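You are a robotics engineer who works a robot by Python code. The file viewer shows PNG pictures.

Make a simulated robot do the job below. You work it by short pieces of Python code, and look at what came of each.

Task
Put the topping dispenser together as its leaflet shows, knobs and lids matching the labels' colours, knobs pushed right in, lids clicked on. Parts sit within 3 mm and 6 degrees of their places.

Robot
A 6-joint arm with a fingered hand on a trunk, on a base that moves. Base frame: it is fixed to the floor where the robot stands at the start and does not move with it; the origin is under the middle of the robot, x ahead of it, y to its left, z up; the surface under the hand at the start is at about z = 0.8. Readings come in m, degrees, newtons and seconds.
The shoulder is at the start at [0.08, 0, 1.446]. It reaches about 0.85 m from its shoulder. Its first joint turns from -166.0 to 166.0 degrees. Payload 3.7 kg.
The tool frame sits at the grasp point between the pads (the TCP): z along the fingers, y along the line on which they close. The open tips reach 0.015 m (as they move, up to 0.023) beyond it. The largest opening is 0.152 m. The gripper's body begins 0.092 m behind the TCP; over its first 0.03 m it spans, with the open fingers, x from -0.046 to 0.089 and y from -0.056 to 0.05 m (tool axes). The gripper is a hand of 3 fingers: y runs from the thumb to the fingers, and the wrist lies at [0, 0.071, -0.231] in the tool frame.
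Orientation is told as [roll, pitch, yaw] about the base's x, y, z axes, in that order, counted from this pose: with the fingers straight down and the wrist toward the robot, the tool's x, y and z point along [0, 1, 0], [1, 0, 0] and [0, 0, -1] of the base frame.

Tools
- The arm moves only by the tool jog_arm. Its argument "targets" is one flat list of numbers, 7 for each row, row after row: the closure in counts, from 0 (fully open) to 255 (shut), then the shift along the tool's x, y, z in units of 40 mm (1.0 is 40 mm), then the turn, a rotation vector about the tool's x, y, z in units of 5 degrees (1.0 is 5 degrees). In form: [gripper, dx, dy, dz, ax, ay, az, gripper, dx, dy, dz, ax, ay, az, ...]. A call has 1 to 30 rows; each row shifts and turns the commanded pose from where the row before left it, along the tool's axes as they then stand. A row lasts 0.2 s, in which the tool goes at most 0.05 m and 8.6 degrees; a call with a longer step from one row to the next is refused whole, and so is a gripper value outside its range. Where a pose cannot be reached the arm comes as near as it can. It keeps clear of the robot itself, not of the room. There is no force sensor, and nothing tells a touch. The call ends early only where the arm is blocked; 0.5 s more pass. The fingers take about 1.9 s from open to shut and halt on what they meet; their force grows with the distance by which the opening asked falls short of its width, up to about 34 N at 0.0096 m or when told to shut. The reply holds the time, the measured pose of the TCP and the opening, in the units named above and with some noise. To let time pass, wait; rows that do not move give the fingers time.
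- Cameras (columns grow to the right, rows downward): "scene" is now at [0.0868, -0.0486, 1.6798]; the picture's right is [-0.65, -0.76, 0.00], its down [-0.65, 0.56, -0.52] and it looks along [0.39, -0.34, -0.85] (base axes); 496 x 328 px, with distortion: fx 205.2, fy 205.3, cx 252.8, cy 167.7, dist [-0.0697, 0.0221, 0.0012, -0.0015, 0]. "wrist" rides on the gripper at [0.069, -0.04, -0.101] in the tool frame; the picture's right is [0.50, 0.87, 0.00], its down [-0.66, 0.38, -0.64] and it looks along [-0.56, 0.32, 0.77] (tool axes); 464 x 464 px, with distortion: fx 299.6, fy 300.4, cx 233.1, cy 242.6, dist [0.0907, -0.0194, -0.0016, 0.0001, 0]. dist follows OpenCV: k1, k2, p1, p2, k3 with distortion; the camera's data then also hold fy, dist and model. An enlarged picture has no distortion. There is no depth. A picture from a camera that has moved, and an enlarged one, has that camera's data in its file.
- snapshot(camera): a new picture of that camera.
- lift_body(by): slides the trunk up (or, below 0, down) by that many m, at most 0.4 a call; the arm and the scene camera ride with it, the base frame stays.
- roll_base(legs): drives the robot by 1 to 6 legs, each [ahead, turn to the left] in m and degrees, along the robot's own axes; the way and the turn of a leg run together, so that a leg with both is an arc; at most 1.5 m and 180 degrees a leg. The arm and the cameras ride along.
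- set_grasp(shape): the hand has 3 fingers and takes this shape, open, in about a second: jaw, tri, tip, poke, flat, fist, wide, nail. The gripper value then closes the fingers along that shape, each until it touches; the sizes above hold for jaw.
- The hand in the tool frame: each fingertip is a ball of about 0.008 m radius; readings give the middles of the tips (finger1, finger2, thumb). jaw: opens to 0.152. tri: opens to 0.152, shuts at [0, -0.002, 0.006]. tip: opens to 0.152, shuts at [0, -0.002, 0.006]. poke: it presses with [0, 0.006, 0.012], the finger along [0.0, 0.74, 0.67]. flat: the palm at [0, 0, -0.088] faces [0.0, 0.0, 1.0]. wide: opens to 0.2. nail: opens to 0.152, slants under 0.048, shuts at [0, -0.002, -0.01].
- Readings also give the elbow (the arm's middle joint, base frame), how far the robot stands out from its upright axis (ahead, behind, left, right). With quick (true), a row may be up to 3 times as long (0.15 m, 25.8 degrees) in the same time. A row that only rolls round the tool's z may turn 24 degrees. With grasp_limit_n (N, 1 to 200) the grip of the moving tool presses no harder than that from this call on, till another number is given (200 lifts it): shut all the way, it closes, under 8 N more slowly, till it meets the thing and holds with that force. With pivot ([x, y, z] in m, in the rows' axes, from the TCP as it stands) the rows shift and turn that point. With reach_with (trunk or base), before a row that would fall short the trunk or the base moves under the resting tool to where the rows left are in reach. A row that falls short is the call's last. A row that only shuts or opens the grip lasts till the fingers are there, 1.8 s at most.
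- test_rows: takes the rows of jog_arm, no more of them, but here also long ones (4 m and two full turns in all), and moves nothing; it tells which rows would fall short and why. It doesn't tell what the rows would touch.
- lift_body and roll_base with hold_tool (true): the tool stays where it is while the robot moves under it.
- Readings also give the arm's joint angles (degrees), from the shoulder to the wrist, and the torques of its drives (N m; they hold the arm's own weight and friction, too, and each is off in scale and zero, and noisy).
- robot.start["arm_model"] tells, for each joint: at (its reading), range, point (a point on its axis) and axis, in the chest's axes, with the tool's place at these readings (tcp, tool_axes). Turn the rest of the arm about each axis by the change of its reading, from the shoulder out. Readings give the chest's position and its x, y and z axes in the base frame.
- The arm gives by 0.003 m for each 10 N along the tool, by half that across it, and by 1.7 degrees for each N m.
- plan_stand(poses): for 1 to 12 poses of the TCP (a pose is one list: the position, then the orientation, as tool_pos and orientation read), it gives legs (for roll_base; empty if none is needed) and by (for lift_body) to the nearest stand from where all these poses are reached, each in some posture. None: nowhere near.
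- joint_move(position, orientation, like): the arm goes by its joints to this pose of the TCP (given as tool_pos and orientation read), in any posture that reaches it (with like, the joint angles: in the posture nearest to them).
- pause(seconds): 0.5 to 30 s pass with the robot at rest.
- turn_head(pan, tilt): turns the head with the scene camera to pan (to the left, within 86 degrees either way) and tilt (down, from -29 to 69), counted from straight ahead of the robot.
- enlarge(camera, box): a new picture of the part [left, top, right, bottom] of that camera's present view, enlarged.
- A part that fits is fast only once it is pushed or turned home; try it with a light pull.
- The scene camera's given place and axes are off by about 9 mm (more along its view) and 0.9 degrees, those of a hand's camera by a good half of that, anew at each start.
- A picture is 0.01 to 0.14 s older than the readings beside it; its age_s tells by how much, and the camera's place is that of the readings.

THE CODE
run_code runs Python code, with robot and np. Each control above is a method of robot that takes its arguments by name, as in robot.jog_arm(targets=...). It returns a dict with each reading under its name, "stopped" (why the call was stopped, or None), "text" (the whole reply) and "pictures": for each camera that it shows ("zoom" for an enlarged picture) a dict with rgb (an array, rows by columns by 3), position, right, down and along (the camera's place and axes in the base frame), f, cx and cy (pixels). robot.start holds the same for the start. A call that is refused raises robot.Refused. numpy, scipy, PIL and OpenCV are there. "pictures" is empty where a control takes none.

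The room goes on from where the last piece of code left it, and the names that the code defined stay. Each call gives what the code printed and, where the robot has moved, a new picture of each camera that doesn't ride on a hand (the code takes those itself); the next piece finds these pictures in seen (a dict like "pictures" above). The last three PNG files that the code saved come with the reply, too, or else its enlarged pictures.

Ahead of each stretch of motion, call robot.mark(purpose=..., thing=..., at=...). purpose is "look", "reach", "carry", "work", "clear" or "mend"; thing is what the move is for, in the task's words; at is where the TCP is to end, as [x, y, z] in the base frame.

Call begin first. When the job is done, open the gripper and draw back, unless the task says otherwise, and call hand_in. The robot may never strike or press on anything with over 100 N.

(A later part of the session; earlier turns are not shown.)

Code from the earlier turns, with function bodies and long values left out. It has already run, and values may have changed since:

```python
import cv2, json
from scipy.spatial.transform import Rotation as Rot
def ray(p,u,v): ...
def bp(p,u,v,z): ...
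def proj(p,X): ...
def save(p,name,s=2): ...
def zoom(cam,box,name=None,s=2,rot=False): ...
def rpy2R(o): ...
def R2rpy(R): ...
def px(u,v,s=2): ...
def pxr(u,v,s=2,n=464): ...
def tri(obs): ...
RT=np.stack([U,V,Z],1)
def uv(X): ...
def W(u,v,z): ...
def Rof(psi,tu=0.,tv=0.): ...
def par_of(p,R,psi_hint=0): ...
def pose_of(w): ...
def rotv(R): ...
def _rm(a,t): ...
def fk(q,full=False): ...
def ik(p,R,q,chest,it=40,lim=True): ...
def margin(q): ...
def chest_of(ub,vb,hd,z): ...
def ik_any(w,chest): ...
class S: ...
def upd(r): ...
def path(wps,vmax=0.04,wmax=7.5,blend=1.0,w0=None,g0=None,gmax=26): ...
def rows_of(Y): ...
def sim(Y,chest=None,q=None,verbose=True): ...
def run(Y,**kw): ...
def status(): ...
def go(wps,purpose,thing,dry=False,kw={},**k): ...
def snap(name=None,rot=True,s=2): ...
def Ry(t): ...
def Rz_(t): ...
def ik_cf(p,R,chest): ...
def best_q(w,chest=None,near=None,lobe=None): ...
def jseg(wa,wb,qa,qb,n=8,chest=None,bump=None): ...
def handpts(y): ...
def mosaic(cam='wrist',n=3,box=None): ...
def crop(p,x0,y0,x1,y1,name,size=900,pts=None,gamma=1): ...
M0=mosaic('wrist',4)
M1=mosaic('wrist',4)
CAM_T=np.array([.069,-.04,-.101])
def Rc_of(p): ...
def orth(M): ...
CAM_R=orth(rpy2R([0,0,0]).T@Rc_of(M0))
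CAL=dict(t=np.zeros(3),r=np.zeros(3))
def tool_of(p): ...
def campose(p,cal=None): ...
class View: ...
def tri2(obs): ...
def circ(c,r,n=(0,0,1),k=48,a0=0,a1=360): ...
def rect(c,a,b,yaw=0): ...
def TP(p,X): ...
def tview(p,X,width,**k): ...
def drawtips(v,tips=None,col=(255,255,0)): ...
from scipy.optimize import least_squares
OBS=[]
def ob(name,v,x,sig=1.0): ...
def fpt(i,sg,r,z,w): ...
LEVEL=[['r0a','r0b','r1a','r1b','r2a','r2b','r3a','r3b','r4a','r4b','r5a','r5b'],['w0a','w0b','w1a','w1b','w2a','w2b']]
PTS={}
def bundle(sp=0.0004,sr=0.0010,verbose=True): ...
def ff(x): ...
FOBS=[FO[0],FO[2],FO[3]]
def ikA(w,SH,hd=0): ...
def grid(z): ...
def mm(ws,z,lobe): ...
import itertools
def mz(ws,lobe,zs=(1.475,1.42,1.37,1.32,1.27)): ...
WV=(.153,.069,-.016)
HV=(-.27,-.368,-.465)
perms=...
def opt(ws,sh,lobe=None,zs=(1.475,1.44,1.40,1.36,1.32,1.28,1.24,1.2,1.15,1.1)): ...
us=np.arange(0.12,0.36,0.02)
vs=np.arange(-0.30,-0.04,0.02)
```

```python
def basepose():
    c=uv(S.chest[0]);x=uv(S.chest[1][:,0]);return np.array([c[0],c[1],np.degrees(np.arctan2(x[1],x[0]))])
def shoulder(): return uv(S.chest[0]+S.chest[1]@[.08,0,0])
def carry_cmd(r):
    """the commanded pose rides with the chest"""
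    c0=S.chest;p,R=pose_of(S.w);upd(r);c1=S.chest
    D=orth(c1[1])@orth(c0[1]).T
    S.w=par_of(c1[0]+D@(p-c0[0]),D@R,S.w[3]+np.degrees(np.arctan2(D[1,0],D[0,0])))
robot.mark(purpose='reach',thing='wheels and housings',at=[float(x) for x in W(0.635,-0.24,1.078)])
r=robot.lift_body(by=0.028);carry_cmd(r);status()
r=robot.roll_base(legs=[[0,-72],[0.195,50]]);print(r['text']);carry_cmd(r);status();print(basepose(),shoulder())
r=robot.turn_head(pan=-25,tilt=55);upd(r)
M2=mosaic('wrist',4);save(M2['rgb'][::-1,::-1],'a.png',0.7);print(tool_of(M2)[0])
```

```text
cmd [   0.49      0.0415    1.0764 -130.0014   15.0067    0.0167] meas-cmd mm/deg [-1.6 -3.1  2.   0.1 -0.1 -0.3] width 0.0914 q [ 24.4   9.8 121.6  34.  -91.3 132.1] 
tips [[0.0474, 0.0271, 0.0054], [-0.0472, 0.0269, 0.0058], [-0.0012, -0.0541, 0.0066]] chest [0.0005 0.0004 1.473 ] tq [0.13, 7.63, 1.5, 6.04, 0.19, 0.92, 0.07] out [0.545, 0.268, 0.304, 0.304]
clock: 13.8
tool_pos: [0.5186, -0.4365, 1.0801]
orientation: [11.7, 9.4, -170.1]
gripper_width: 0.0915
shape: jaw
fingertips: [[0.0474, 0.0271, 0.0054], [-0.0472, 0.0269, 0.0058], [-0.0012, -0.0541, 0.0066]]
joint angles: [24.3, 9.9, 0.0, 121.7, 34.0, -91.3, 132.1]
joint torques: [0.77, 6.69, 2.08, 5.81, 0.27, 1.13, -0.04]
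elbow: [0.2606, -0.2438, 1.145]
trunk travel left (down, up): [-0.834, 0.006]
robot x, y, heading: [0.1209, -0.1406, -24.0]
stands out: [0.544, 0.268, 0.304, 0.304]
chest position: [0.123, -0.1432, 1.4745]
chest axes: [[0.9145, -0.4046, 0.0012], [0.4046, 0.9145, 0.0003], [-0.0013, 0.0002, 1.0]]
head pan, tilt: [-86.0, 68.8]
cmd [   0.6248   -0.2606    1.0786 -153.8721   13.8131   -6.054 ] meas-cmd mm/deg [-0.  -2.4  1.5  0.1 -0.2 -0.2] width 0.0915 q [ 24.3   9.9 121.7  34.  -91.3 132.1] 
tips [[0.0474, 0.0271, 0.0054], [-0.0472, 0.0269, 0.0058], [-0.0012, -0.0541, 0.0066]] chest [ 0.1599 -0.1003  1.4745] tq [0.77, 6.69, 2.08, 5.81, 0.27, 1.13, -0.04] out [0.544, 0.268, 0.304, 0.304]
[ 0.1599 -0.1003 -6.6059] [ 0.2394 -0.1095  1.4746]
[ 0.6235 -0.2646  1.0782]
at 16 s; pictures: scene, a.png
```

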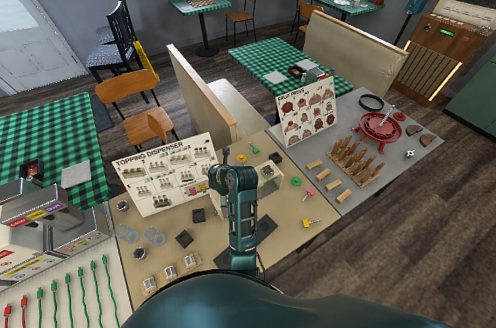

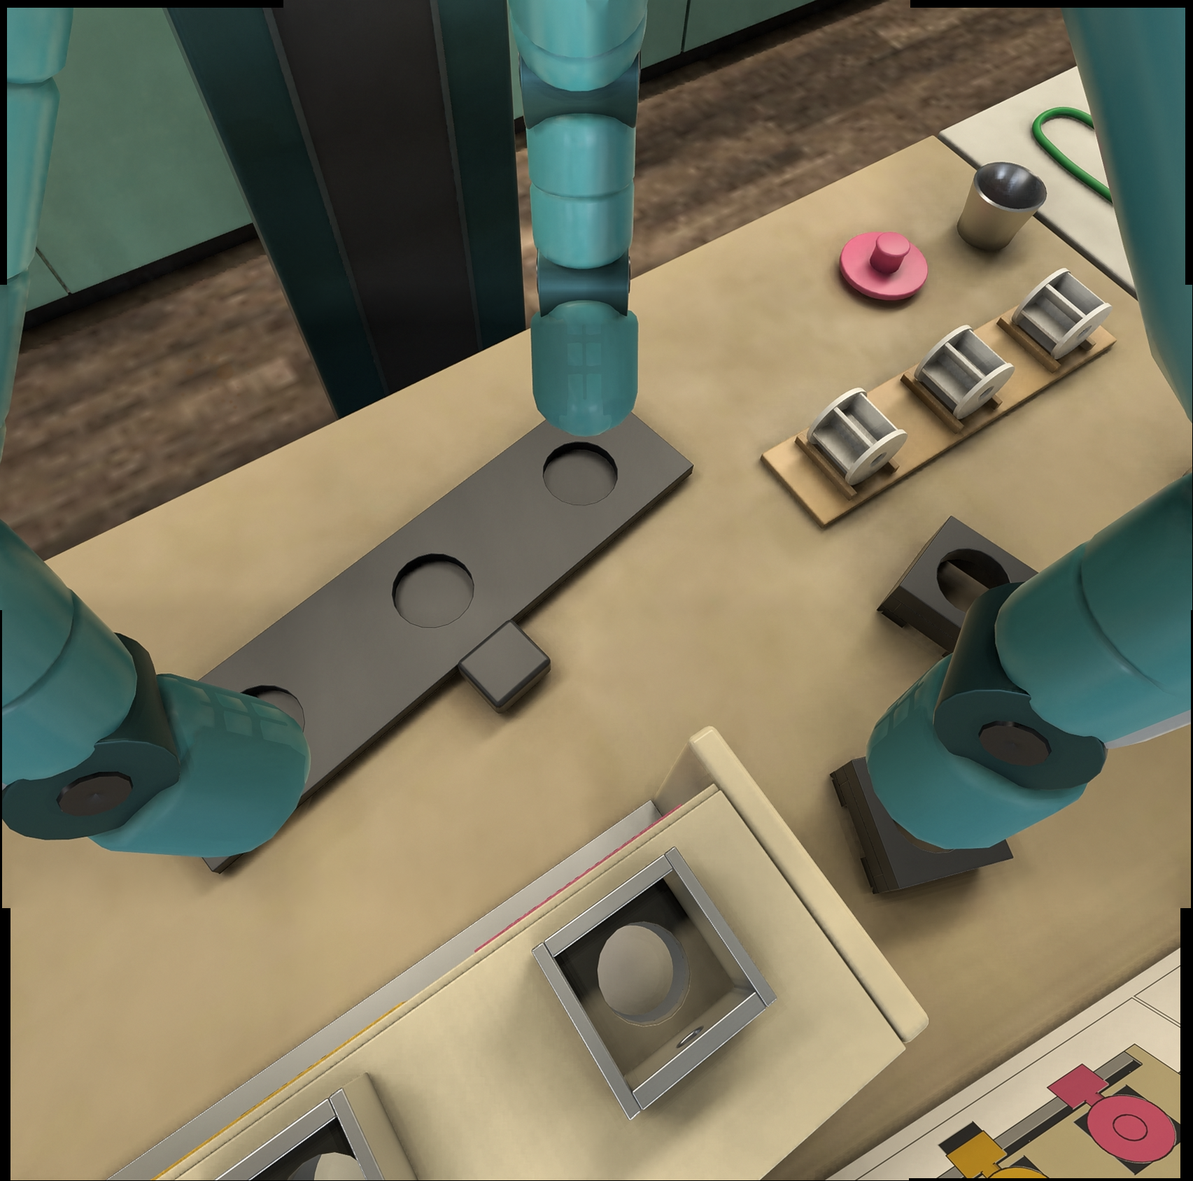

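```python
M2['stand']=1
vD=View(M2,[0.538,0.06,0.83],0.24,size=1300,h=800);vD.draw([x[None] for x in PTS.values()]).save('a.png')
vE=View(M2,[0.66,-0.275,0.95],0.13,size=1000,up=(1,0,0)).save('b.png')
ML=mosaic('scene',2,box=[110,130,225,220]);save(ML,'c.png',1.6)
```

```text
at 16 s; pictures: a.png, b.png, c.png
```

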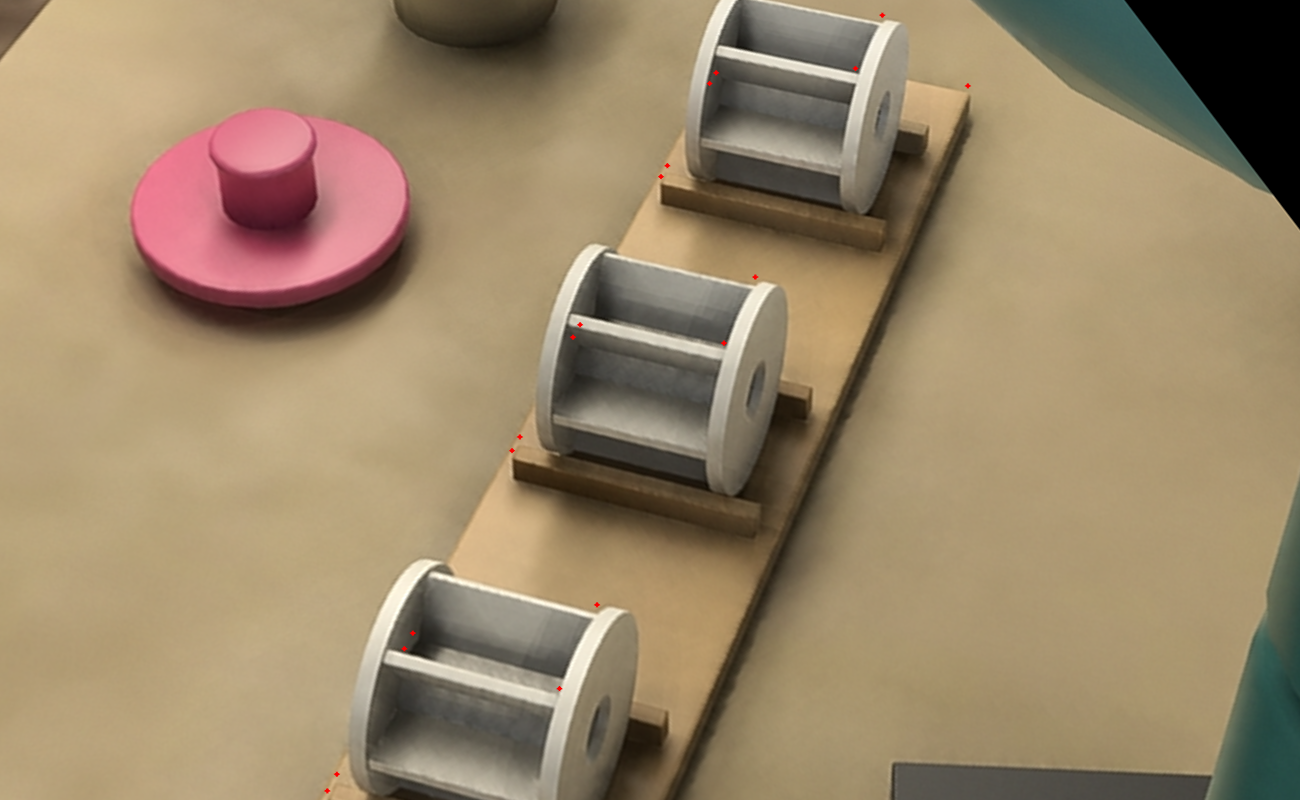

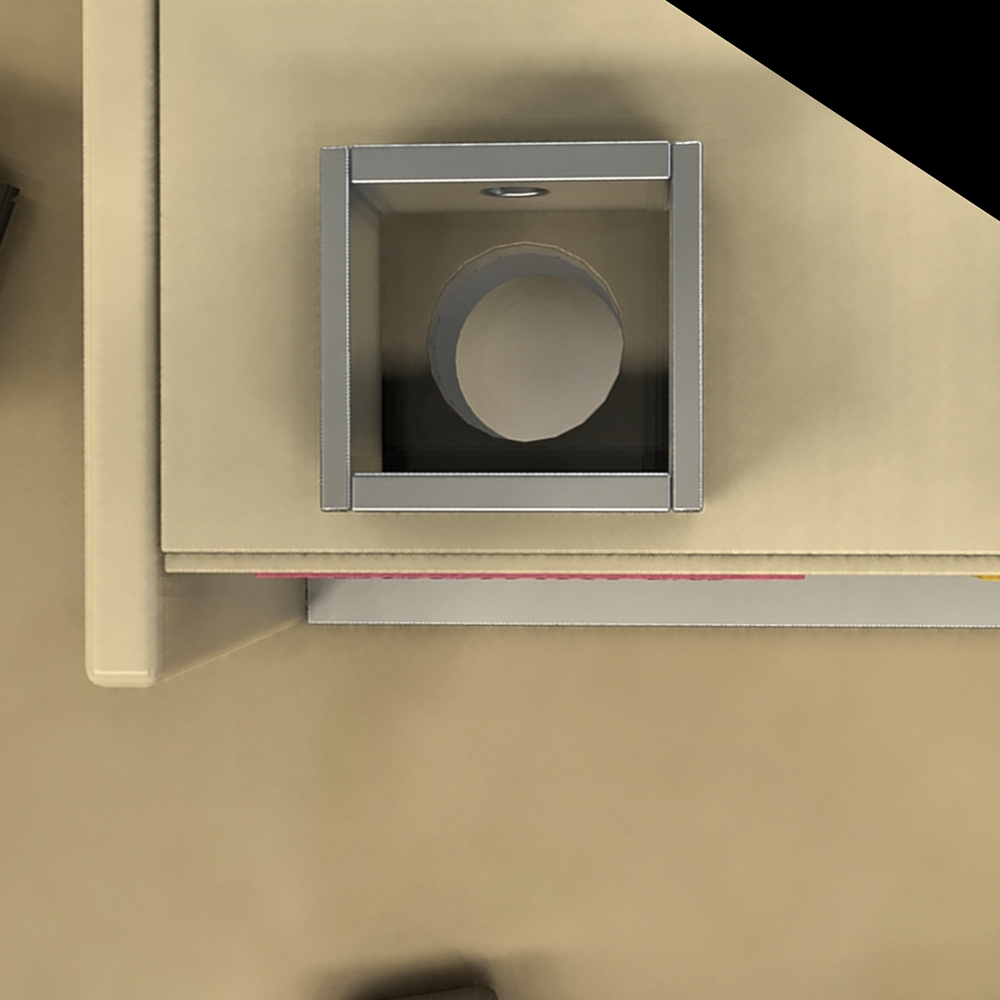

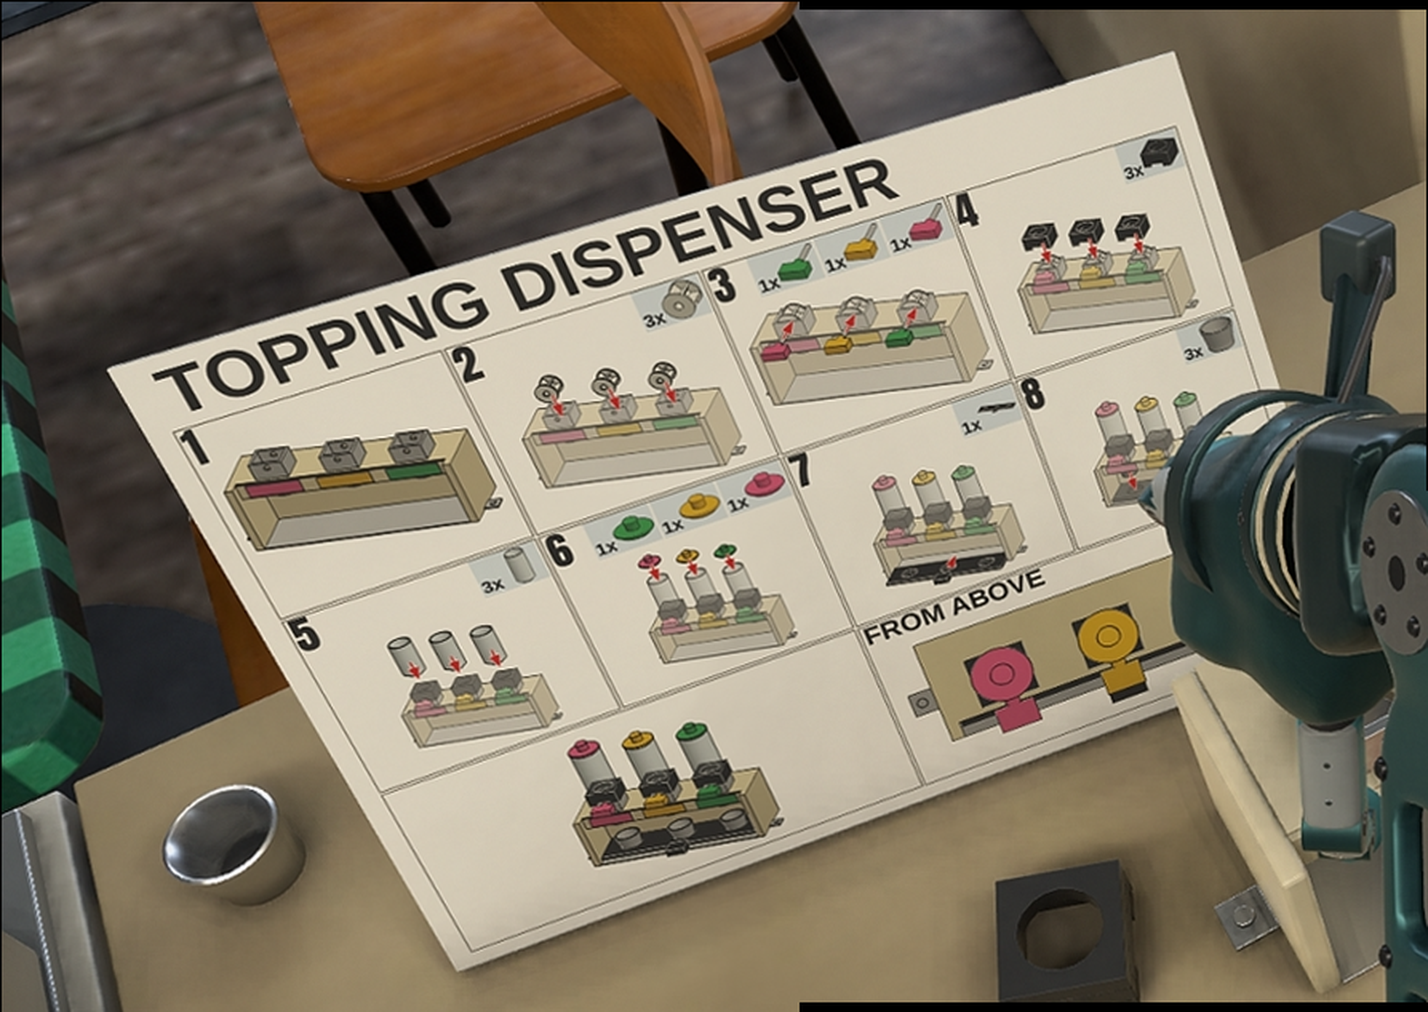

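```python
LIB6=r'''
def bundle(cur,sp=0.0007,sr=0.0015,verbose=True,tz=(0.004,0.0015),fixcal=False):
    names=sorted({o[0] for o in OBS});names=[n for n in names if sum(o[0]==n for o in OBS)>1]
    obs=[o for o in OBS if o[0] in names];pics=[]
    for o in obs:
        if not any(o[1] is p for p in pics): pics.append(o[1])
    pi=np.array([[o[1] is p for p in pics].index(True) for o in obs]);ni=np.array([names.index(o[0]) for o in obs])
    B=np.array([o[2] for o in obs]);sg=np.array([o[3] for o in obs]);tl=[tool_of(p) for p in pics]
    TT=np.array([t for t,R in tl]);TR=np.array([R for t,R in tl])
    sts=sorted({p['stand'] for p in pics}|{cur});si=np.array([sts.index(p['stand']) for p in pics])
    cen=np.array([uv(p['S']['chest'][0]) for p in pics])
    fk_=sorted({f[4] for f in FOBS});X0=[]
    for n in names:
        A=np.zeros((3,3));b=np.zeros(3)
        for o in obs:
            if o[0]==n:
                c,Rc=campose(o[1]);d=Rc@o[2];M=np.eye(3)-np.outer(d,d);A+=M;b+=M@c
        X0.append(np.linalg.solve(A,b))
    x0=np.r_[CAL['t'],CAL['r'],.01,np.tile([.064,-.02],len(fk_)),np.zeros(3*len(sts)),np.zeros(6*len(pics)),np.ravel(X0)]
    ks=7+2*len(fk_);k0=ks+3*len(sts);k1=k0+6*len(pics);ic=sts.index(cur)
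    def f(x,det=False):
        Rm=CAM_R@Rot.from_rotvec(x[3:6]).as_matrix();tm=CAM_T+x[:3];D=x[k0:k1].reshape(-1,6);X=x[k1:].reshape(-1,3);ST=x[ks:k0].reshape(-1,3)
        O=TT+TR@tm;s_=ST[si];rv=np.c_[0*s_[:,:2],s_[:,2]]
        Df=np.c_[D[:,:3]+np.c_[s_[:,:2],0*s_[:,0]]+np.cross(rv,O-cen),D[:,3:]+rv]
        O=O+Df[:,:3];RC=Rot.from_rotvec(Df[:,3:]).as_matrix()@TR@Rm
        c=np.einsum('ni,nij->nj',X[ni]-O[pi],RC[pi]);c/=np.linalg.norm(c,axis=1)[:,None]
        e=(c-B)*1138
        rf=[]
        for i,sn,b,s2_,key in FOBS:
            j=7+2*fk_.index(key);d=(fpt(i,sn,x[j],x[j+1],x[6])-tm)@Rm;rf.append((d/np.linalg.norm(d)-b)*1138/s2_/3)
        lv=[]
        for g in LEVEL:
            z=X[[names.index(n) for n in g if n in names],2]
            if len(z)>1: lv+=list((z-z.mean())/0.0003)
        if det: return e,np.array(rf),D,Df,ST,X
        return np.r_[(e/sg[:,None]).ravel(),np.ravel(rf),lv,x[:2]/.004,(x[2]-tz[0])/tz[1],x[3:6]/.006,(D[:,:3]/sp).ravel(),(D[:,3:]/sr).ravel(),(ST/[.004,.004,.006]).ravel(),ST[ic]/1e-5]
    s=least_squares(f,x0,x_scale=0.001,loss='soft_l1',f_scale=2.5);e,rf,D,Df,ST,X=f(s.x,True)
    C=np.sqrt(np.diag(np.linalg.inv(s.jac.T@s.jac)))
    CAL['t']=s.x[:3];CAL['r']=s.x[3:6]
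    for p,d in zip(pics,Df): p['fix']=d
    PTS.update(dict(zip(names,X)))
    if verbose:
        print('t mm',(s.x[:3]*1e3).round(2),'+-',(C[:3]*1e3).round(2),'r deg',np.degrees(s.x[3:6]).round(2),'+-',np.degrees(C[3:6]).round(2),'finger',s.x[6:ks])
        en=np.linalg.norm(e,axis=1);print('rms px %.2f'%np.sqrt((en**2).mean()),'worst',[(obs[i][0],int(pi[i]),float(en[i].round(1))) for i in np.argsort(-en)[:5]],'fing',np.linalg.norm(rf,axis=1).round(1))
        print((D*np.r_[[1e3]*3,[57.3]*3]).round(2)[-6:]);print('stands',(ST*[1e3,1e3,57.3]).round(2).tolist())
def vert(v,bot,top,zb):
    """height of a vertical edge's top, given its foot's height"""
    a=v.on(*bot,zb);o,d=v.ray(*top);t=((a-o)[:2]@d[:2])/(d[:2]@d[:2]);return a,o+t*d
'''
exec(LIB6)
for n,a in dict(w0b=(858,77),w1b=(725,352),w1a=(756,289),w2b=(558,698),w2a=(594,617),rkBL=(969,95),r1a=(668,176),r1b=(661,185),r3a=(520,447),r3b=(513,459)).items(): ob(n,vD,a,1.5)
bundle(1)
for k in ['r0a','r5b','w0a','w0b','w1a','w1b','w2a','w2b','rkBL']: print(k,PTS[k])
print(vert(vE,(308,622),(162,680),0.804))
for zf in (.925,.93):print(vert(vE,(381,211),(352,182),zf))
for z in (.95,.955,.96):
    P=[vE.on(*a,z) for a in [(320,147),(703,142),(704,511),(322,511)]];Q_=[vE.on(*a,z) for a in [(352,182),(669,179),(670,473),(354,474)]]
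    print(z,np.mean(P,0),[round(np.linalg.norm(P[i]-P[i-1])*1e3,1) for i in range(4)],[round(np.linalg.norm(Q_[i]-Q_[i-1])*1e3,1) for i in range(4)],np.degrees(np.arctan2(*((P[0]-P[1]+P[3]-P[2])[[0,1]]))))
```

```text
t mm [-3.34  0.42  3.95] +- [1.11 0.92 1.49] r deg [-0.1   0.08  0.28] +- [0.16 0.18 0.25] finger [ 0.0091  0.0645 -0.0173]
rms px 0.58 worst [('r4b', 0, 1.1), ('r3b', 0, 1.0), ('w2b', 0, 1.0), ('r5b', 0, 1.0), ('w2b', 1, 1.0)] fing [0.1 0.1 0.6]
[[ 0.05 -0.04 -0.16  0.01 -0.    0.01]
 [-0.04  0.01  0.08 -0.    0.01 -0.02]
 [-0.01  0.03  0.08  0.02  0.    0.  ]]
stands [[0.42, -0.93, -0.14], [-0.0, 0.0, 0.0]]
r0a [0.5151 0.1695 0.8147]
r5b [ 0.5149 -0.0368  0.8148]
w0a [0.5532 0.1602 0.8458]
w0b [0.553  0.1416 0.8458]
w1a [0.5531 0.0758 0.8457]
w1b [0.5532 0.057  0.8459]
w2a [ 0.553  -0.009   0.8457]
w2b [ 0.5534 -0.0274  0.8458]
rkBL [0.5661 0.1905 0.8088]
(array([ 0.6337, -0.2239,  0.804 ]), array([ 0.6339, -0.2238,  0.9213]))
(array([ 0.7012, -0.2565,  0.925 ]), array([ 0.7011, -0.2564,  0.9511]))
(array([ 0.7004, -0.2572,  0.93  ]), array([ 0.7004, -0.2572,  0.9556]))
0.95 [ 0.6825 -0.2768  0.95  ] [np.float64(46.9), np.float64(49.0), np.float64(46.8), np.float64(49.0)] [np.float64(37.5), np.float64(40.6), np.float64(37.3), np.float64(40.5)] -0.05181790568119491
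0.955 [ 0.6821 -0.2771  0.955 ] [np.float64(45.9), np.float64(48.0), np.float64(45.8), np.float64(48.0)] [np.float64(36.8), np.float64(39.8), np.float64(36.5), np.float64(39.7)] -0.05181790568115392
0.96 [ 0.6816 -0.2775  0.96  ] [np.float64(44.9), np.float64(47.0), np.float64(44.8), np.float64(47.0)] [np.float64(36.0), np.float64(38.9), np.float64(35.8), np.float64(38.8)] -0.05181790568117894
at 16 s; pictures: none, as the robot has not moved
```

```python
def at(X,g,psi,tu=0,tv=0):
    """TCP pose that puts tool point g at table point X"""
    return np.r_[np.array(X)-RT.T@Rof(psi,tu,tv)@np.array(g),psi,tu,tv]
def grip_r(r): return (0.0843-r)/0.0762*255
GP={-150:np.array([-.866*.0165,-.5*.0165,.006]),-90:np.array([0,.0165,.006])}
WH=[np.array([.5385,v,.829]) for v in (.1509,.0664,-.0182)]
HO=[np.array([.683,-.277-0.1*i,.945]) for i in range(3)]
sh=shoulder()
for p in (-150,-90):
    for t in (-30,-25,-20,-15,-10,0,5,10,15,20,25):
      a=[opt([at(WH[i]+[0,0,.013+zz],GP[p],p,0,t) for zz in (0,.05)],sh,1,zs=(1.4746,1.44,1.41)).round().astype(int).clip(-9,99).tolist() for i in range(3)]
      b=[opt([at(HO[i]+[0,0,zz],GP[p],p,0,t) for zz in (.01,.05)],sh,1,zs=(1.4746,1.44,1.41)).round().astype(int).clip(-9,99).tolist() for i in range(3)]
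      print(p,t,'pick',a,'place',b)
```

```text
-150 -30 pick [[-9, -9, -9], [-9, -9, -9], [-9, -9, -5]] place [[37, 30, 25], [40, 33, 27], [44, 38, 32]]
-150 -25 pick [[-9, -9, -9], [-9, -9, -9], [-9, -6, -3]] place [[35, 29, 23], [37, 31, 25], [38, 36, 30]]
-150 -20 pick [[-9, -9, -9], [-9, -9, -9], [-5, -2, -1]] place [[33, 27, 21], [35, 29, 23], [29, 34, 29]]
-150 -15 pick [[-9, -9, -9], [-9, -9, -9], [0, 1, 2]] place [[32, 26, 20], [33, 27, 22], [17, 32, 28]]
-150 -10 pick [[-9, -9, -9], [-9, -9, -9], [6, 6, 6]] place [[31, 24, 19], [32, 26, 21], [4, 19, 28]]
-150 0 pick [[-9, -9, -9], [-5, -6, -6], [16, 14, 12]] place [[29, 23, 18], [30, 25, 20], [-9, -9, 1]]
-150 5 pick [[-9, -9, -9], [-1, -2, -3], [21, 18, 15]] place [[28, 23, 18], [22, 24, 20], [-9, -9, -9]]
-150 10 pick [[-9, -9, -9], [5, 2, 0], [27, 22, 19]] place [[27, 22, 18], [6, 23, 20], [-9, -9, -9]]
-150 15 pick [[-9, -9, -9], [11, 7, 4], [32, 27, 23]] place [[27, 22, 19], [-9, 7, 20], [-9, -9, -9]]
-150 20 pick [[-4, -8, -9], [18, 13, 9], [37, 31, 26]] place [[27, 22, 19], [-9, -9, 3], [-9, -9, -9]]
-150 25 pick [[4, -2, -5], [26, 19, 14], [41, 35, 29]] place [[15, 22, 19], [-9, -9, -9], [-9, -9, -9]]
-90 -30 pick [[9, 30, 24], [30, 23, 17], [26, 18, 12]] place [[7, 1, -5], [10, 3, -2], [3, 11, 5]]
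-90 -25 pick [[23, 31, 24], [31, 24, 17], [26, 19, 12]] place [[5, -1, -6], [8, 1, -4], [-5, 10, 4]]
-90 -20 pick [[37, 31, 25], [32, 24, 18], [26, 19, 13]] place [[4, -2, -7], [6, 0, -5], [-9, 1, 4]]
-90 -15 pick [[40, 32, 26], [32, 25, 20], [26, 19, 13]] place [[3, -3, -8], [5, -1, -6], [-9, -9, 0]]
-90 -10 pick [[41, 34, 28], [33, 27, 21], [26, 19, 14]] place [[2, -4, -9], [5, -2, -7], [-9, -9, -9]]
-90 0 pick [[43, 37, 32], [34, 28, 23], [24, 19, 14]] place [[0, -5, -9], [-8, -1, -6], [-9, -9, -9]]
-90 5 pick [[44, 39, 34], [35, 29, 24], [23, 18, 14]] place [[0, -5, -9], [-9, -6, -5], [-9, -9, -9]]
-90 10 pick [[45, 40, 35], [34, 29, 25], [22, 17, 13]] place [[0, -5, -9], [-9, -9, -8], [-9, -9, -9]]
-90 15 pick [[46, 41, 37], [34, 29, 25], [20, 16, 13]] place [[0, -5, -9], [-9, -9, -9], [-9, -9, -9]]
-90 20 pick [[46, 42, 38], [33, 29, 25], [19, 15, 12]] place [[-9, -5, -8], [-9, -9, -9], [-9, -9, -9]]
-90 25 pick [[45, 42, 39], [31, 28, 25], [16, 13, 11]] place [[-9, -9, -8], [-9, -9, -9], [-9, -9, -9]]
at 16 s; pictures: none, as the robot has not moved
```

```python
S.w=S.w.copy()
def offs():
    """measured (camera-reported) tool place minus commanded, table frame"""
    p=robot.snapshot(camera='wrist')['pictures']['wrist'];t,R=tool_of(p);return t-S.w[:3],np.degrees(rotv(R@(RT.T@Rof(*S.w[3:6])).T))
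print(offs())
OFF=offs()[0]
g=at(WH[2]+[0,0,.013],GP[-150],-150,0,-10);g[:3]-=OFF;print(g)
pre=g+[0,0,.035,0,0,0]
wps=[[0.56,-0.12,1.02,-145,6,-6,125],np.r_[g[:2],0.94,-148,0,-10,140],np.r_[pre,140,0.025]]
Y=go(wps,'reach','wheel',dry=True)
print(robot.test_rows(targets=[float(x) for x in rows_of(Y).ravel()])['text'])
r=go(wps,'reach','wheel');print(offs())
M3=mosaic('wrist',3);M3['stand']=1;save(M3['rgb'][::-1,::-1],'a.png',0.8)
```

```text
(array([-0.0013, -0.004 , -0.0004]), array([-0.1846,  0.165 , -0.0299]))
[   0.5398   -0.0294    0.8512 -150.        0.      -10.    ]
rows 12 ikerr 0.0000 margins [138.  58.  18. 130.  24.   5.] maxstep [8. 4. 5. 6. 5. 7.] elbow minz 1.13 qend [-26.  -8. 103.  -1. -59. 167.]
every row is in reach
fingertips at the last pose, as now bent (base frame): [[0.489, -0.242, 0.89], [0.468, -0.152, 0.876], [0.557, -0.18, 0.875]]
rows 12 ikerr 0.0000 margins [138.  58.  18. 130.  24.   5.] maxstep [8. 4. 5. 6. 5. 7.] elbow minz 1.13 qend [-26.  -8. 103.  -1. -59. 167.]
cmd [   0.5398   -0.0294    0.8862 -150.        0.      -10.    ] meas-cmd mm/deg [ 1.1 -3.9 -0.9  0.2 -0.4 -0.1] width 0.0693 q [-25.3  -7.7 102.9  -0.1 -59.6 165.5] 
tips [[0.0368, 0.0213, 0.0057], [-0.0373, 0.0207, 0.0054], [0.0006, -0.0429, 0.006]] chest [ 0.1627 -0.1     1.4737] tq [0.5, 2.83, 1.46, 6.74, -0.19, 1.01, -0.02] out [0.47, 0.268, 0.304, 0.304]
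(array([ 0.0004, -0.0038,  0.0002]), array([-0.0174,  0.2231,  0.1568]))
at 18 s; pictures: scene, a.png
```

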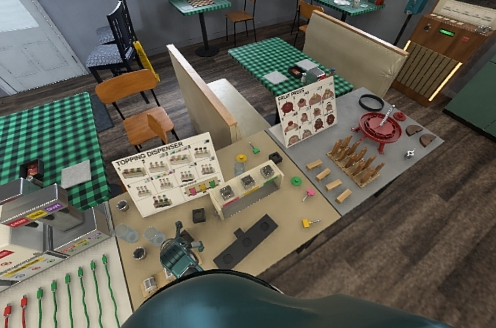

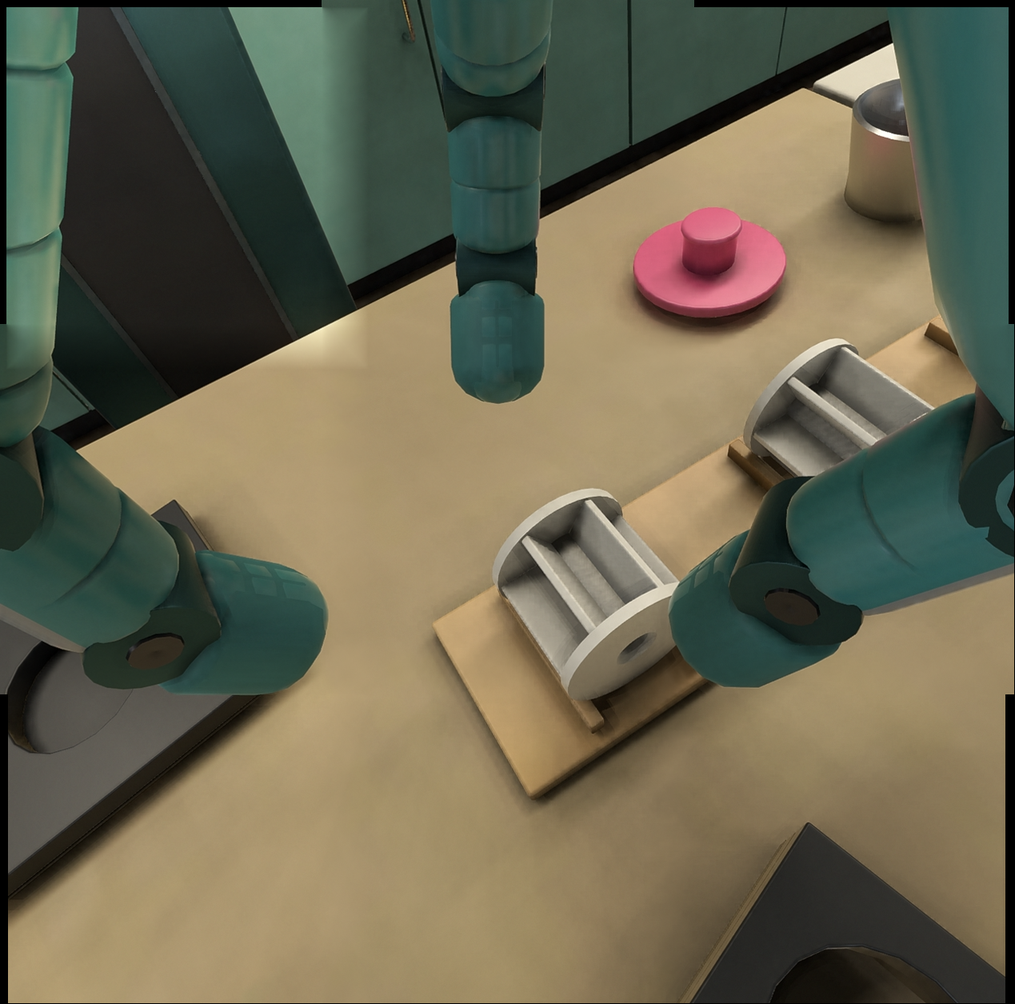

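```python
LIB7=r'''
from scipy.ndimage import map_coordinates
def seg(a,b,step=0.001,trim=0.0007):
    a=np.array(a,float);b=np.array(b,float);L=np.linalg.norm(b-a);n=max(3,int(L/step));return a+(b-a)*np.linspace(trim/L,1-trim/L,n)[:,None]
def boxedges(c,h,which='tvb'):
    c=np.array(c,float);h=np.array(h,float);out=[];Q4=[(1,1),(-1,1),(-1,-1),(1,-1)]
    for i in range(4):
        a,b=Q4[i],Q4[(i+1)%4]
        if 't' in which: out.append(seg(c+h*[*a,1],c+h*[*b,1]))
        if 'b' in which: out.append(seg(c+h*[*a,-1],c+h*[*b,-1]))
        if 'v' in which: out.append(seg(c+h*[*a,-1],c+h*[*a,1]))
    return out
def hidden(P,o,occ):
    d=o-P;d/=np.linalg.norm(d,axis=1)[:,None];H=np.zeros(len(P),bool);e=0.00015
    for k in occ:
        if k[0]=='box':
            R=k[3] if len(k)>3 else np.eye(3);p=(P-k[1])@R;dd=d@R;h=np.array(k[2])-e;dd=np.where(abs(dd)<1e-9,1e-9,dd)
            t1=(-h-p)/dd;t2=(h-p)/dd;lo=np.minimum(t1,t2).max(1);hi=np.maximum(t1,t2).min(1)
        else:
            _,c,ax,r,hl=k;ax=np.array(ax,float);p=P-c;pa=p@ax;da=d@ax;da=np.where(abs(da)<1e-9,1e-9,da)
            pp=p-pa[:,None]*ax;dp=d-da[:,None]*ax;A=(dp*dp).sum(1)+1e-12;B=(pp*dp).sum(1);C=(pp*pp).sum(1)-(r-e)**2;D=B*B-A*C
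            s=np.sqrt(np.maximum(D,0));t1=(-hl+e-pa)/da;t2=(hl-e-pa)/da
            lo=np.maximum((-B-s)/A,np.minimum(t1,t2));hi=np.where(D>0,np.minimum((-B+s)/A,np.maximum(t1,t2)),-1)
        H|=(hi>lo)&(hi>0)
    return H
def silh(c,ax,r0,r1,hl,o):
    """the two outline lines of a cone piece (radius r0 at -hl, r1 at +hl) seen from o"""
    c=np.array(c,float);ax=np.array(ax,float);d=o-c;h=d@ax;e=d-h*ax;D=np.linalg.norm(e);e/=D;f=np.cross(ax,e)
    ca=((r0+r1)/2+(r1-r0)/(2*hl)*h)/D
    if abs(ca)>=1: return []
    return [seg(c-hl*ax+r0*n,c+hl*ax+r1*n) for n in (ca*e+np.sqrt(1-ca*ca)*f,ca*e-np.sqrt(1-ca*ca)*f)]
def fingermask(p):
    if 'mask' not in p:
        im=cv2.GaussianBlur(p['rgb'],(0,0),1.5).astype(int);r,g,b=im[...,0],im[...,1],im[...,2]
        m=((g-r>0.25*g)&(b-r>0.2*b)&(abs(g-b)<0.28*g)&(g>18))|(im.sum(2)<4)
        m=cv2.morphologyEx(m.astype(np.uint8),cv2.MORPH_OPEN,np.ones((5,5),np.uint8))
        p['mask']=cv2.dilate(m,np.ones((11,11),np.uint8))>0
    return p['mask']
def pix(p,X):
    o,Rc=campose(p);c=(X-o)@Rc;return c[:,:2]/c[:,2:]*p['f']+[p['cx'],p['cy']]
def samples(model,T,p,par=None,extra=(),mask=True):
    t,R=T;o=(campose(p)[0]-t)@R;curves,occ=model(o) if par is None else model(o,*par)
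    P=np.vstack(curves);Tn=np.vstack([np.gradient(c,axis=0) for c in curves]);vis=~hidden(P,o,occ)
    X=t+P@R.T
    if len(extra): vis&=~hidden(X,campose(p)[0],extra)
    x=pix(p,X);H,W_=p['rgb'].shape[:2];vis&=(x[:,0]>12)&(x[:,0]<W_-12)&(x[:,1]>12)&(x[:,1]<H-12)
    xi=np.clip(x.astype(int),0,[W_-1,H-1])
    if mask: vis&=~fingermask(p)[xi[:,1],xi[:,0]]
    tg=pix(p,X+Tn@R.T*0.1)-x;tg/=np.linalg.norm(tg,axis=1)[:,None]+1e-12
    return P,x,tg,vis
def fit(model,t,R,pics,sig=(.005,.005,.005,5,5,5),par=None,psig=None,wins=(10,6,4,3,2),thr=2.0,extra=(),verbose=True,gam=0.7,mask=True):
    """edge fit of a rigid model; sig: priors on shift (m) and turn (deg) in the table frame"""
    pics=pics if isinstance(pics,list) else [pics];t=np.array(t,float);sg=np.r_[sig[:3],np.radians(sig[3:]),psig if par is not None else []];x=np.zeros(len(sg))
    def T(x): return t+x[:3],Rot.from_rotvec(x[3:6]).as_matrix()@R
    def PAR(x): return None if par is None else np.array(par)+x[6:]
    for p in pics:
        if p.get('gam')!=gam: p['sm']=cv2.GaussianBlur(255*(p['rgb'].astype(np.float32)/255)**gam,(0,0),0.8);p['gam']=gam
    for w in wins:
        D=[]
        for p in pics:
            P,xy,tg,vis=samples(model,T(x),p,PAR(x),extra,mask);i=np.where(vis)[0]
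            if len(i)==0: continue
            n=tg[i][:,::-1]*[1,-1];s=np.arange(-w-1,w+1.01,0.5)
            G=xy[i][:,None,None]+s[None,:,None,None]*n[:,None,None]+np.array([-2,-1,0,1,2.])[None,None,:,None]*tg[i][:,None,None]
            pr=np.stack([map_coordinates(p['sm'][...,c],[G[...,1],G[...,0]],order=1).mean(2) for c in range(3)],2)
            g=np.linalg.norm(pr[:,2:]-pr[:,:-2],axis=2);s=s[1:-1]
            pk=np.zeros_like(g,bool);pk[:,1:-1]=(g[:,1:-1]>=g[:,2:])&(g[:,1:-1]>g[:,:-2])
            sc=np.sqrt(np.minimum(g,25))*pk*(g>thr)*np.exp(-(s/(w*0.9))**2/2);k=sc.argmax(1);ar=np.arange(len(i));ok=sc[ar,k]>0;k=np.clip(k,1,len(s)-2)
            a,b,c=g[ar,k-1],g[ar,k],g[ar,k+1];d=s[k]+0.25*(a-c)/np.minimum(a-2*b+c,-1e-6)
            D.append((p,i[ok],(xy[i]+d[:,None]*n)[ok],n[ok],np.sqrt(np.minimum(b[ok],15)/15),(campose(p)[0]-T(x)[0])@T(x)[1],P,len(i)))
        def f(x):
            tt,RR=T(x);o=[]
            for p,i,y,n,wt,oc,P,_ in D:
                if par is not None: P=np.vstack(model(oc,*PAR(x))[0])
                o.append(((pix(p,tt+P[i]@RR.T)-y)*n).sum(1)*wt)
            return np.concatenate(o)
        for it in range(4):
            r0=f(x);J=np.stack([(f(x+np.eye(len(x))[k]*1e-5)-r0)/1e-5 for k in range(len(x))],1);wt=1/(1+(r0/max(w/3,0.7))**2)/9
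            Hs=J.T@(J*wt[:,None])+np.diag(1/sg**2);x=x-np.linalg.solve(Hs,J.T@(wt*r0)+x/sg**2)
    r0=f(x);C=np.sqrt(np.diag(np.linalg.inv(Hs)))
    if verbose: print('fit',T(x)[0].round(4),'shift mm',(x[:3]*1e3).round(1),'turn',np.degrees(x[3:6]).round(1),'+-',np.r_[C[:3]*1e3,np.degrees(C[3:6])].round(1),'' if par is None else (PAR(x)*1e3).round(2),'n %d/%d med %.2f'%((abs(r0)<1).sum(),sum(d[-1] for d in D),np.median(abs(r0))))
    return T(x) if par is None else (*T(x),PAR(x))
def overlay(v,model,T,par=None,col=(255,0,0),extra=(),mask=True):
    P,x,tg,vis=samples(model,T[:2],v.p,par if par is not None else (T[2] if len(T)>2 else None),extra,mask)
    for a in v.pr(T[0]+P[vis]@T[1].T): cv2.circle(v.im,tuple((a*16).astype(int).tolist()),18,col,-1,cv2.LINE_AA,4)
    return v
def in_tool(p,T):
    """pose of a fitted thing in the true tool frame of picture p"""
    o,Rc=campose(p);R=Rc@(CAM_R@Rot.from_rotvec(CAL['r']).as_matrix()).T;t=o-R@(CAM_T+CAL['t'])
    return R.T@(T[0]-t),R.T@T[1]
def Rz(a): return Rot.from_euler('z',a,degrees=True).as_matrix()
def Rx(a): return Rot.from_euler('x',a,degrees=True).as_matrix()
def eul(R): return Rot.from_matrix(R).as_euler('xyz',degrees=True)
EX=np.array([1.,0,0]);EY=np.array([0,1.,0]);EZ=np.array([0,0,1.])
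def m_wheel(o,r=.02,hl=.018,td=.003,rp=.0187,tp=.001,rb=.0055):
    cs=[circ([s*x,0,0],r,EX,100) for s in(1,-1) for x in (hl,hl-td)]+[circ([s*hl,0,0],rb,EX,24) for s in(1,-1)]
    occ=[('cyl',EX*s*(hl-td/2),EX,r,td/2) for s in(1,-1)]+[('cyl',EX*0,EX,.007,hl)]
    for k in range(6):
        Rk=Rx(30+60*k);occ.append(('box',Rk@[0,0,rp/2],[hl-td,tp,rp/2],Rk))
        cs+=[seg([-.014,s*tp,rp],[.014,s*tp,rp])@Rk.T for s in(1,-1)]
    return cs,occ
def m_hous(o,a=.024,b=.025,ta=.005,tb=.0043,h=.027):
    cs=[seg([s*a,-b,0],[s*a,b,0],.0005*b/.025) for s in(1,-1)]
    cs=[np.linspace([s*a,-b*.95,0],[s*a,b*.95,0],44) for s in(1,-1)]+[np.linspace([-a*.95,s*b,0],[a*.95,s*b,0],44) for s in(1,-1)]
    cs+=[np.linspace([s*(a-ta),-b*.78,0],[s*(a-ta),b*.78,0],36) for s in(1,-1)]+[np.linspace([-a*.75,s*(b-tb),0],[a*.75,s*(b-tb),0],36) for s in(1,-1)]
    cs+=[np.linspace([s*a,-b*.95,-h],[s*a,b*.95,-h],30) for s in(1,-1)]+[np.linspace([-a*.95,s*b,-h],[a*.95,s*b,-h],30) for s in(1,-1)]
    cs+=[np.linspace([s*a,t*b,-h*.05],[s*a,t*b,-h*.95],20) for s in(1,-1) for t in(1,-1)]
    return cs,[('box',np.array([0,0,-h/2]),[a,b,h/2])]
'''
exec(LIB7)
Tw=[]
for i in range(3):
    pics=[M0,M1,M2]
    Tw.append(fit(m_wheel,WH[i],np.eye(3),pics,par=[.02,.018,.003,.0187,.001,.0055],psig=[.001]*6))
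T3=fit(m_wheel,WH[2],np.eye(3),M3,wins=(14,10,6,4,3,2),sig=(.004,.004,.004,2,1,1))
overlay(View(M3,WH[2],0.08),m_wheel,T3).save('a.png')
overlay(View(M0,WH[0],0.08),m_wheel,Tw[0]).save('b.png')
MS1=mosaic('scene',2,box=[205,140,325,235]);save(MS1,'c.png',1.6)
```

```text
fit [0.5387 0.1511 0.8292] shift mm [0.2 0.2 0.2] turn [ 0.2  0.1 -0. ] +- [0.  0.1 0.1 0.2 0.2 0.1] [19.9  17.89  3.02 18.99  1.15  5.91] n 1259/1368 med 0.31
fit [0.5386 0.0664 0.8291] shift mm [ 0.1 -0.   0.1] turn [-0.1  0.1 -0. ] +- [0.  0.1 0.1 0.2 0.2 0.1] [19.87 17.93  3.05 19.    1.1   5.86] n 1295/1391 med 0.22
fit [ 0.5386 -0.0182  0.8292] shift mm [ 0.1 -0.   0.2] turn [-0.   0.1  0.1] +- [0.1 0.1 0.1 0.2 0.2 0.2] [19.76 17.97  3.09 19.06  1.07  5.78] n 1310/1393 med 0.24
fit [ 0.5398 -0.0151  0.8292] shift mm [1.3 3.1 0.2] turn [ 5.4 -0.3  0.2] +- [0.2 0.1 0.4 0.4 0.2 0.2]  n 317/440 med 0.64
at 18 s; pictures: a.png, b.png, c.png
```

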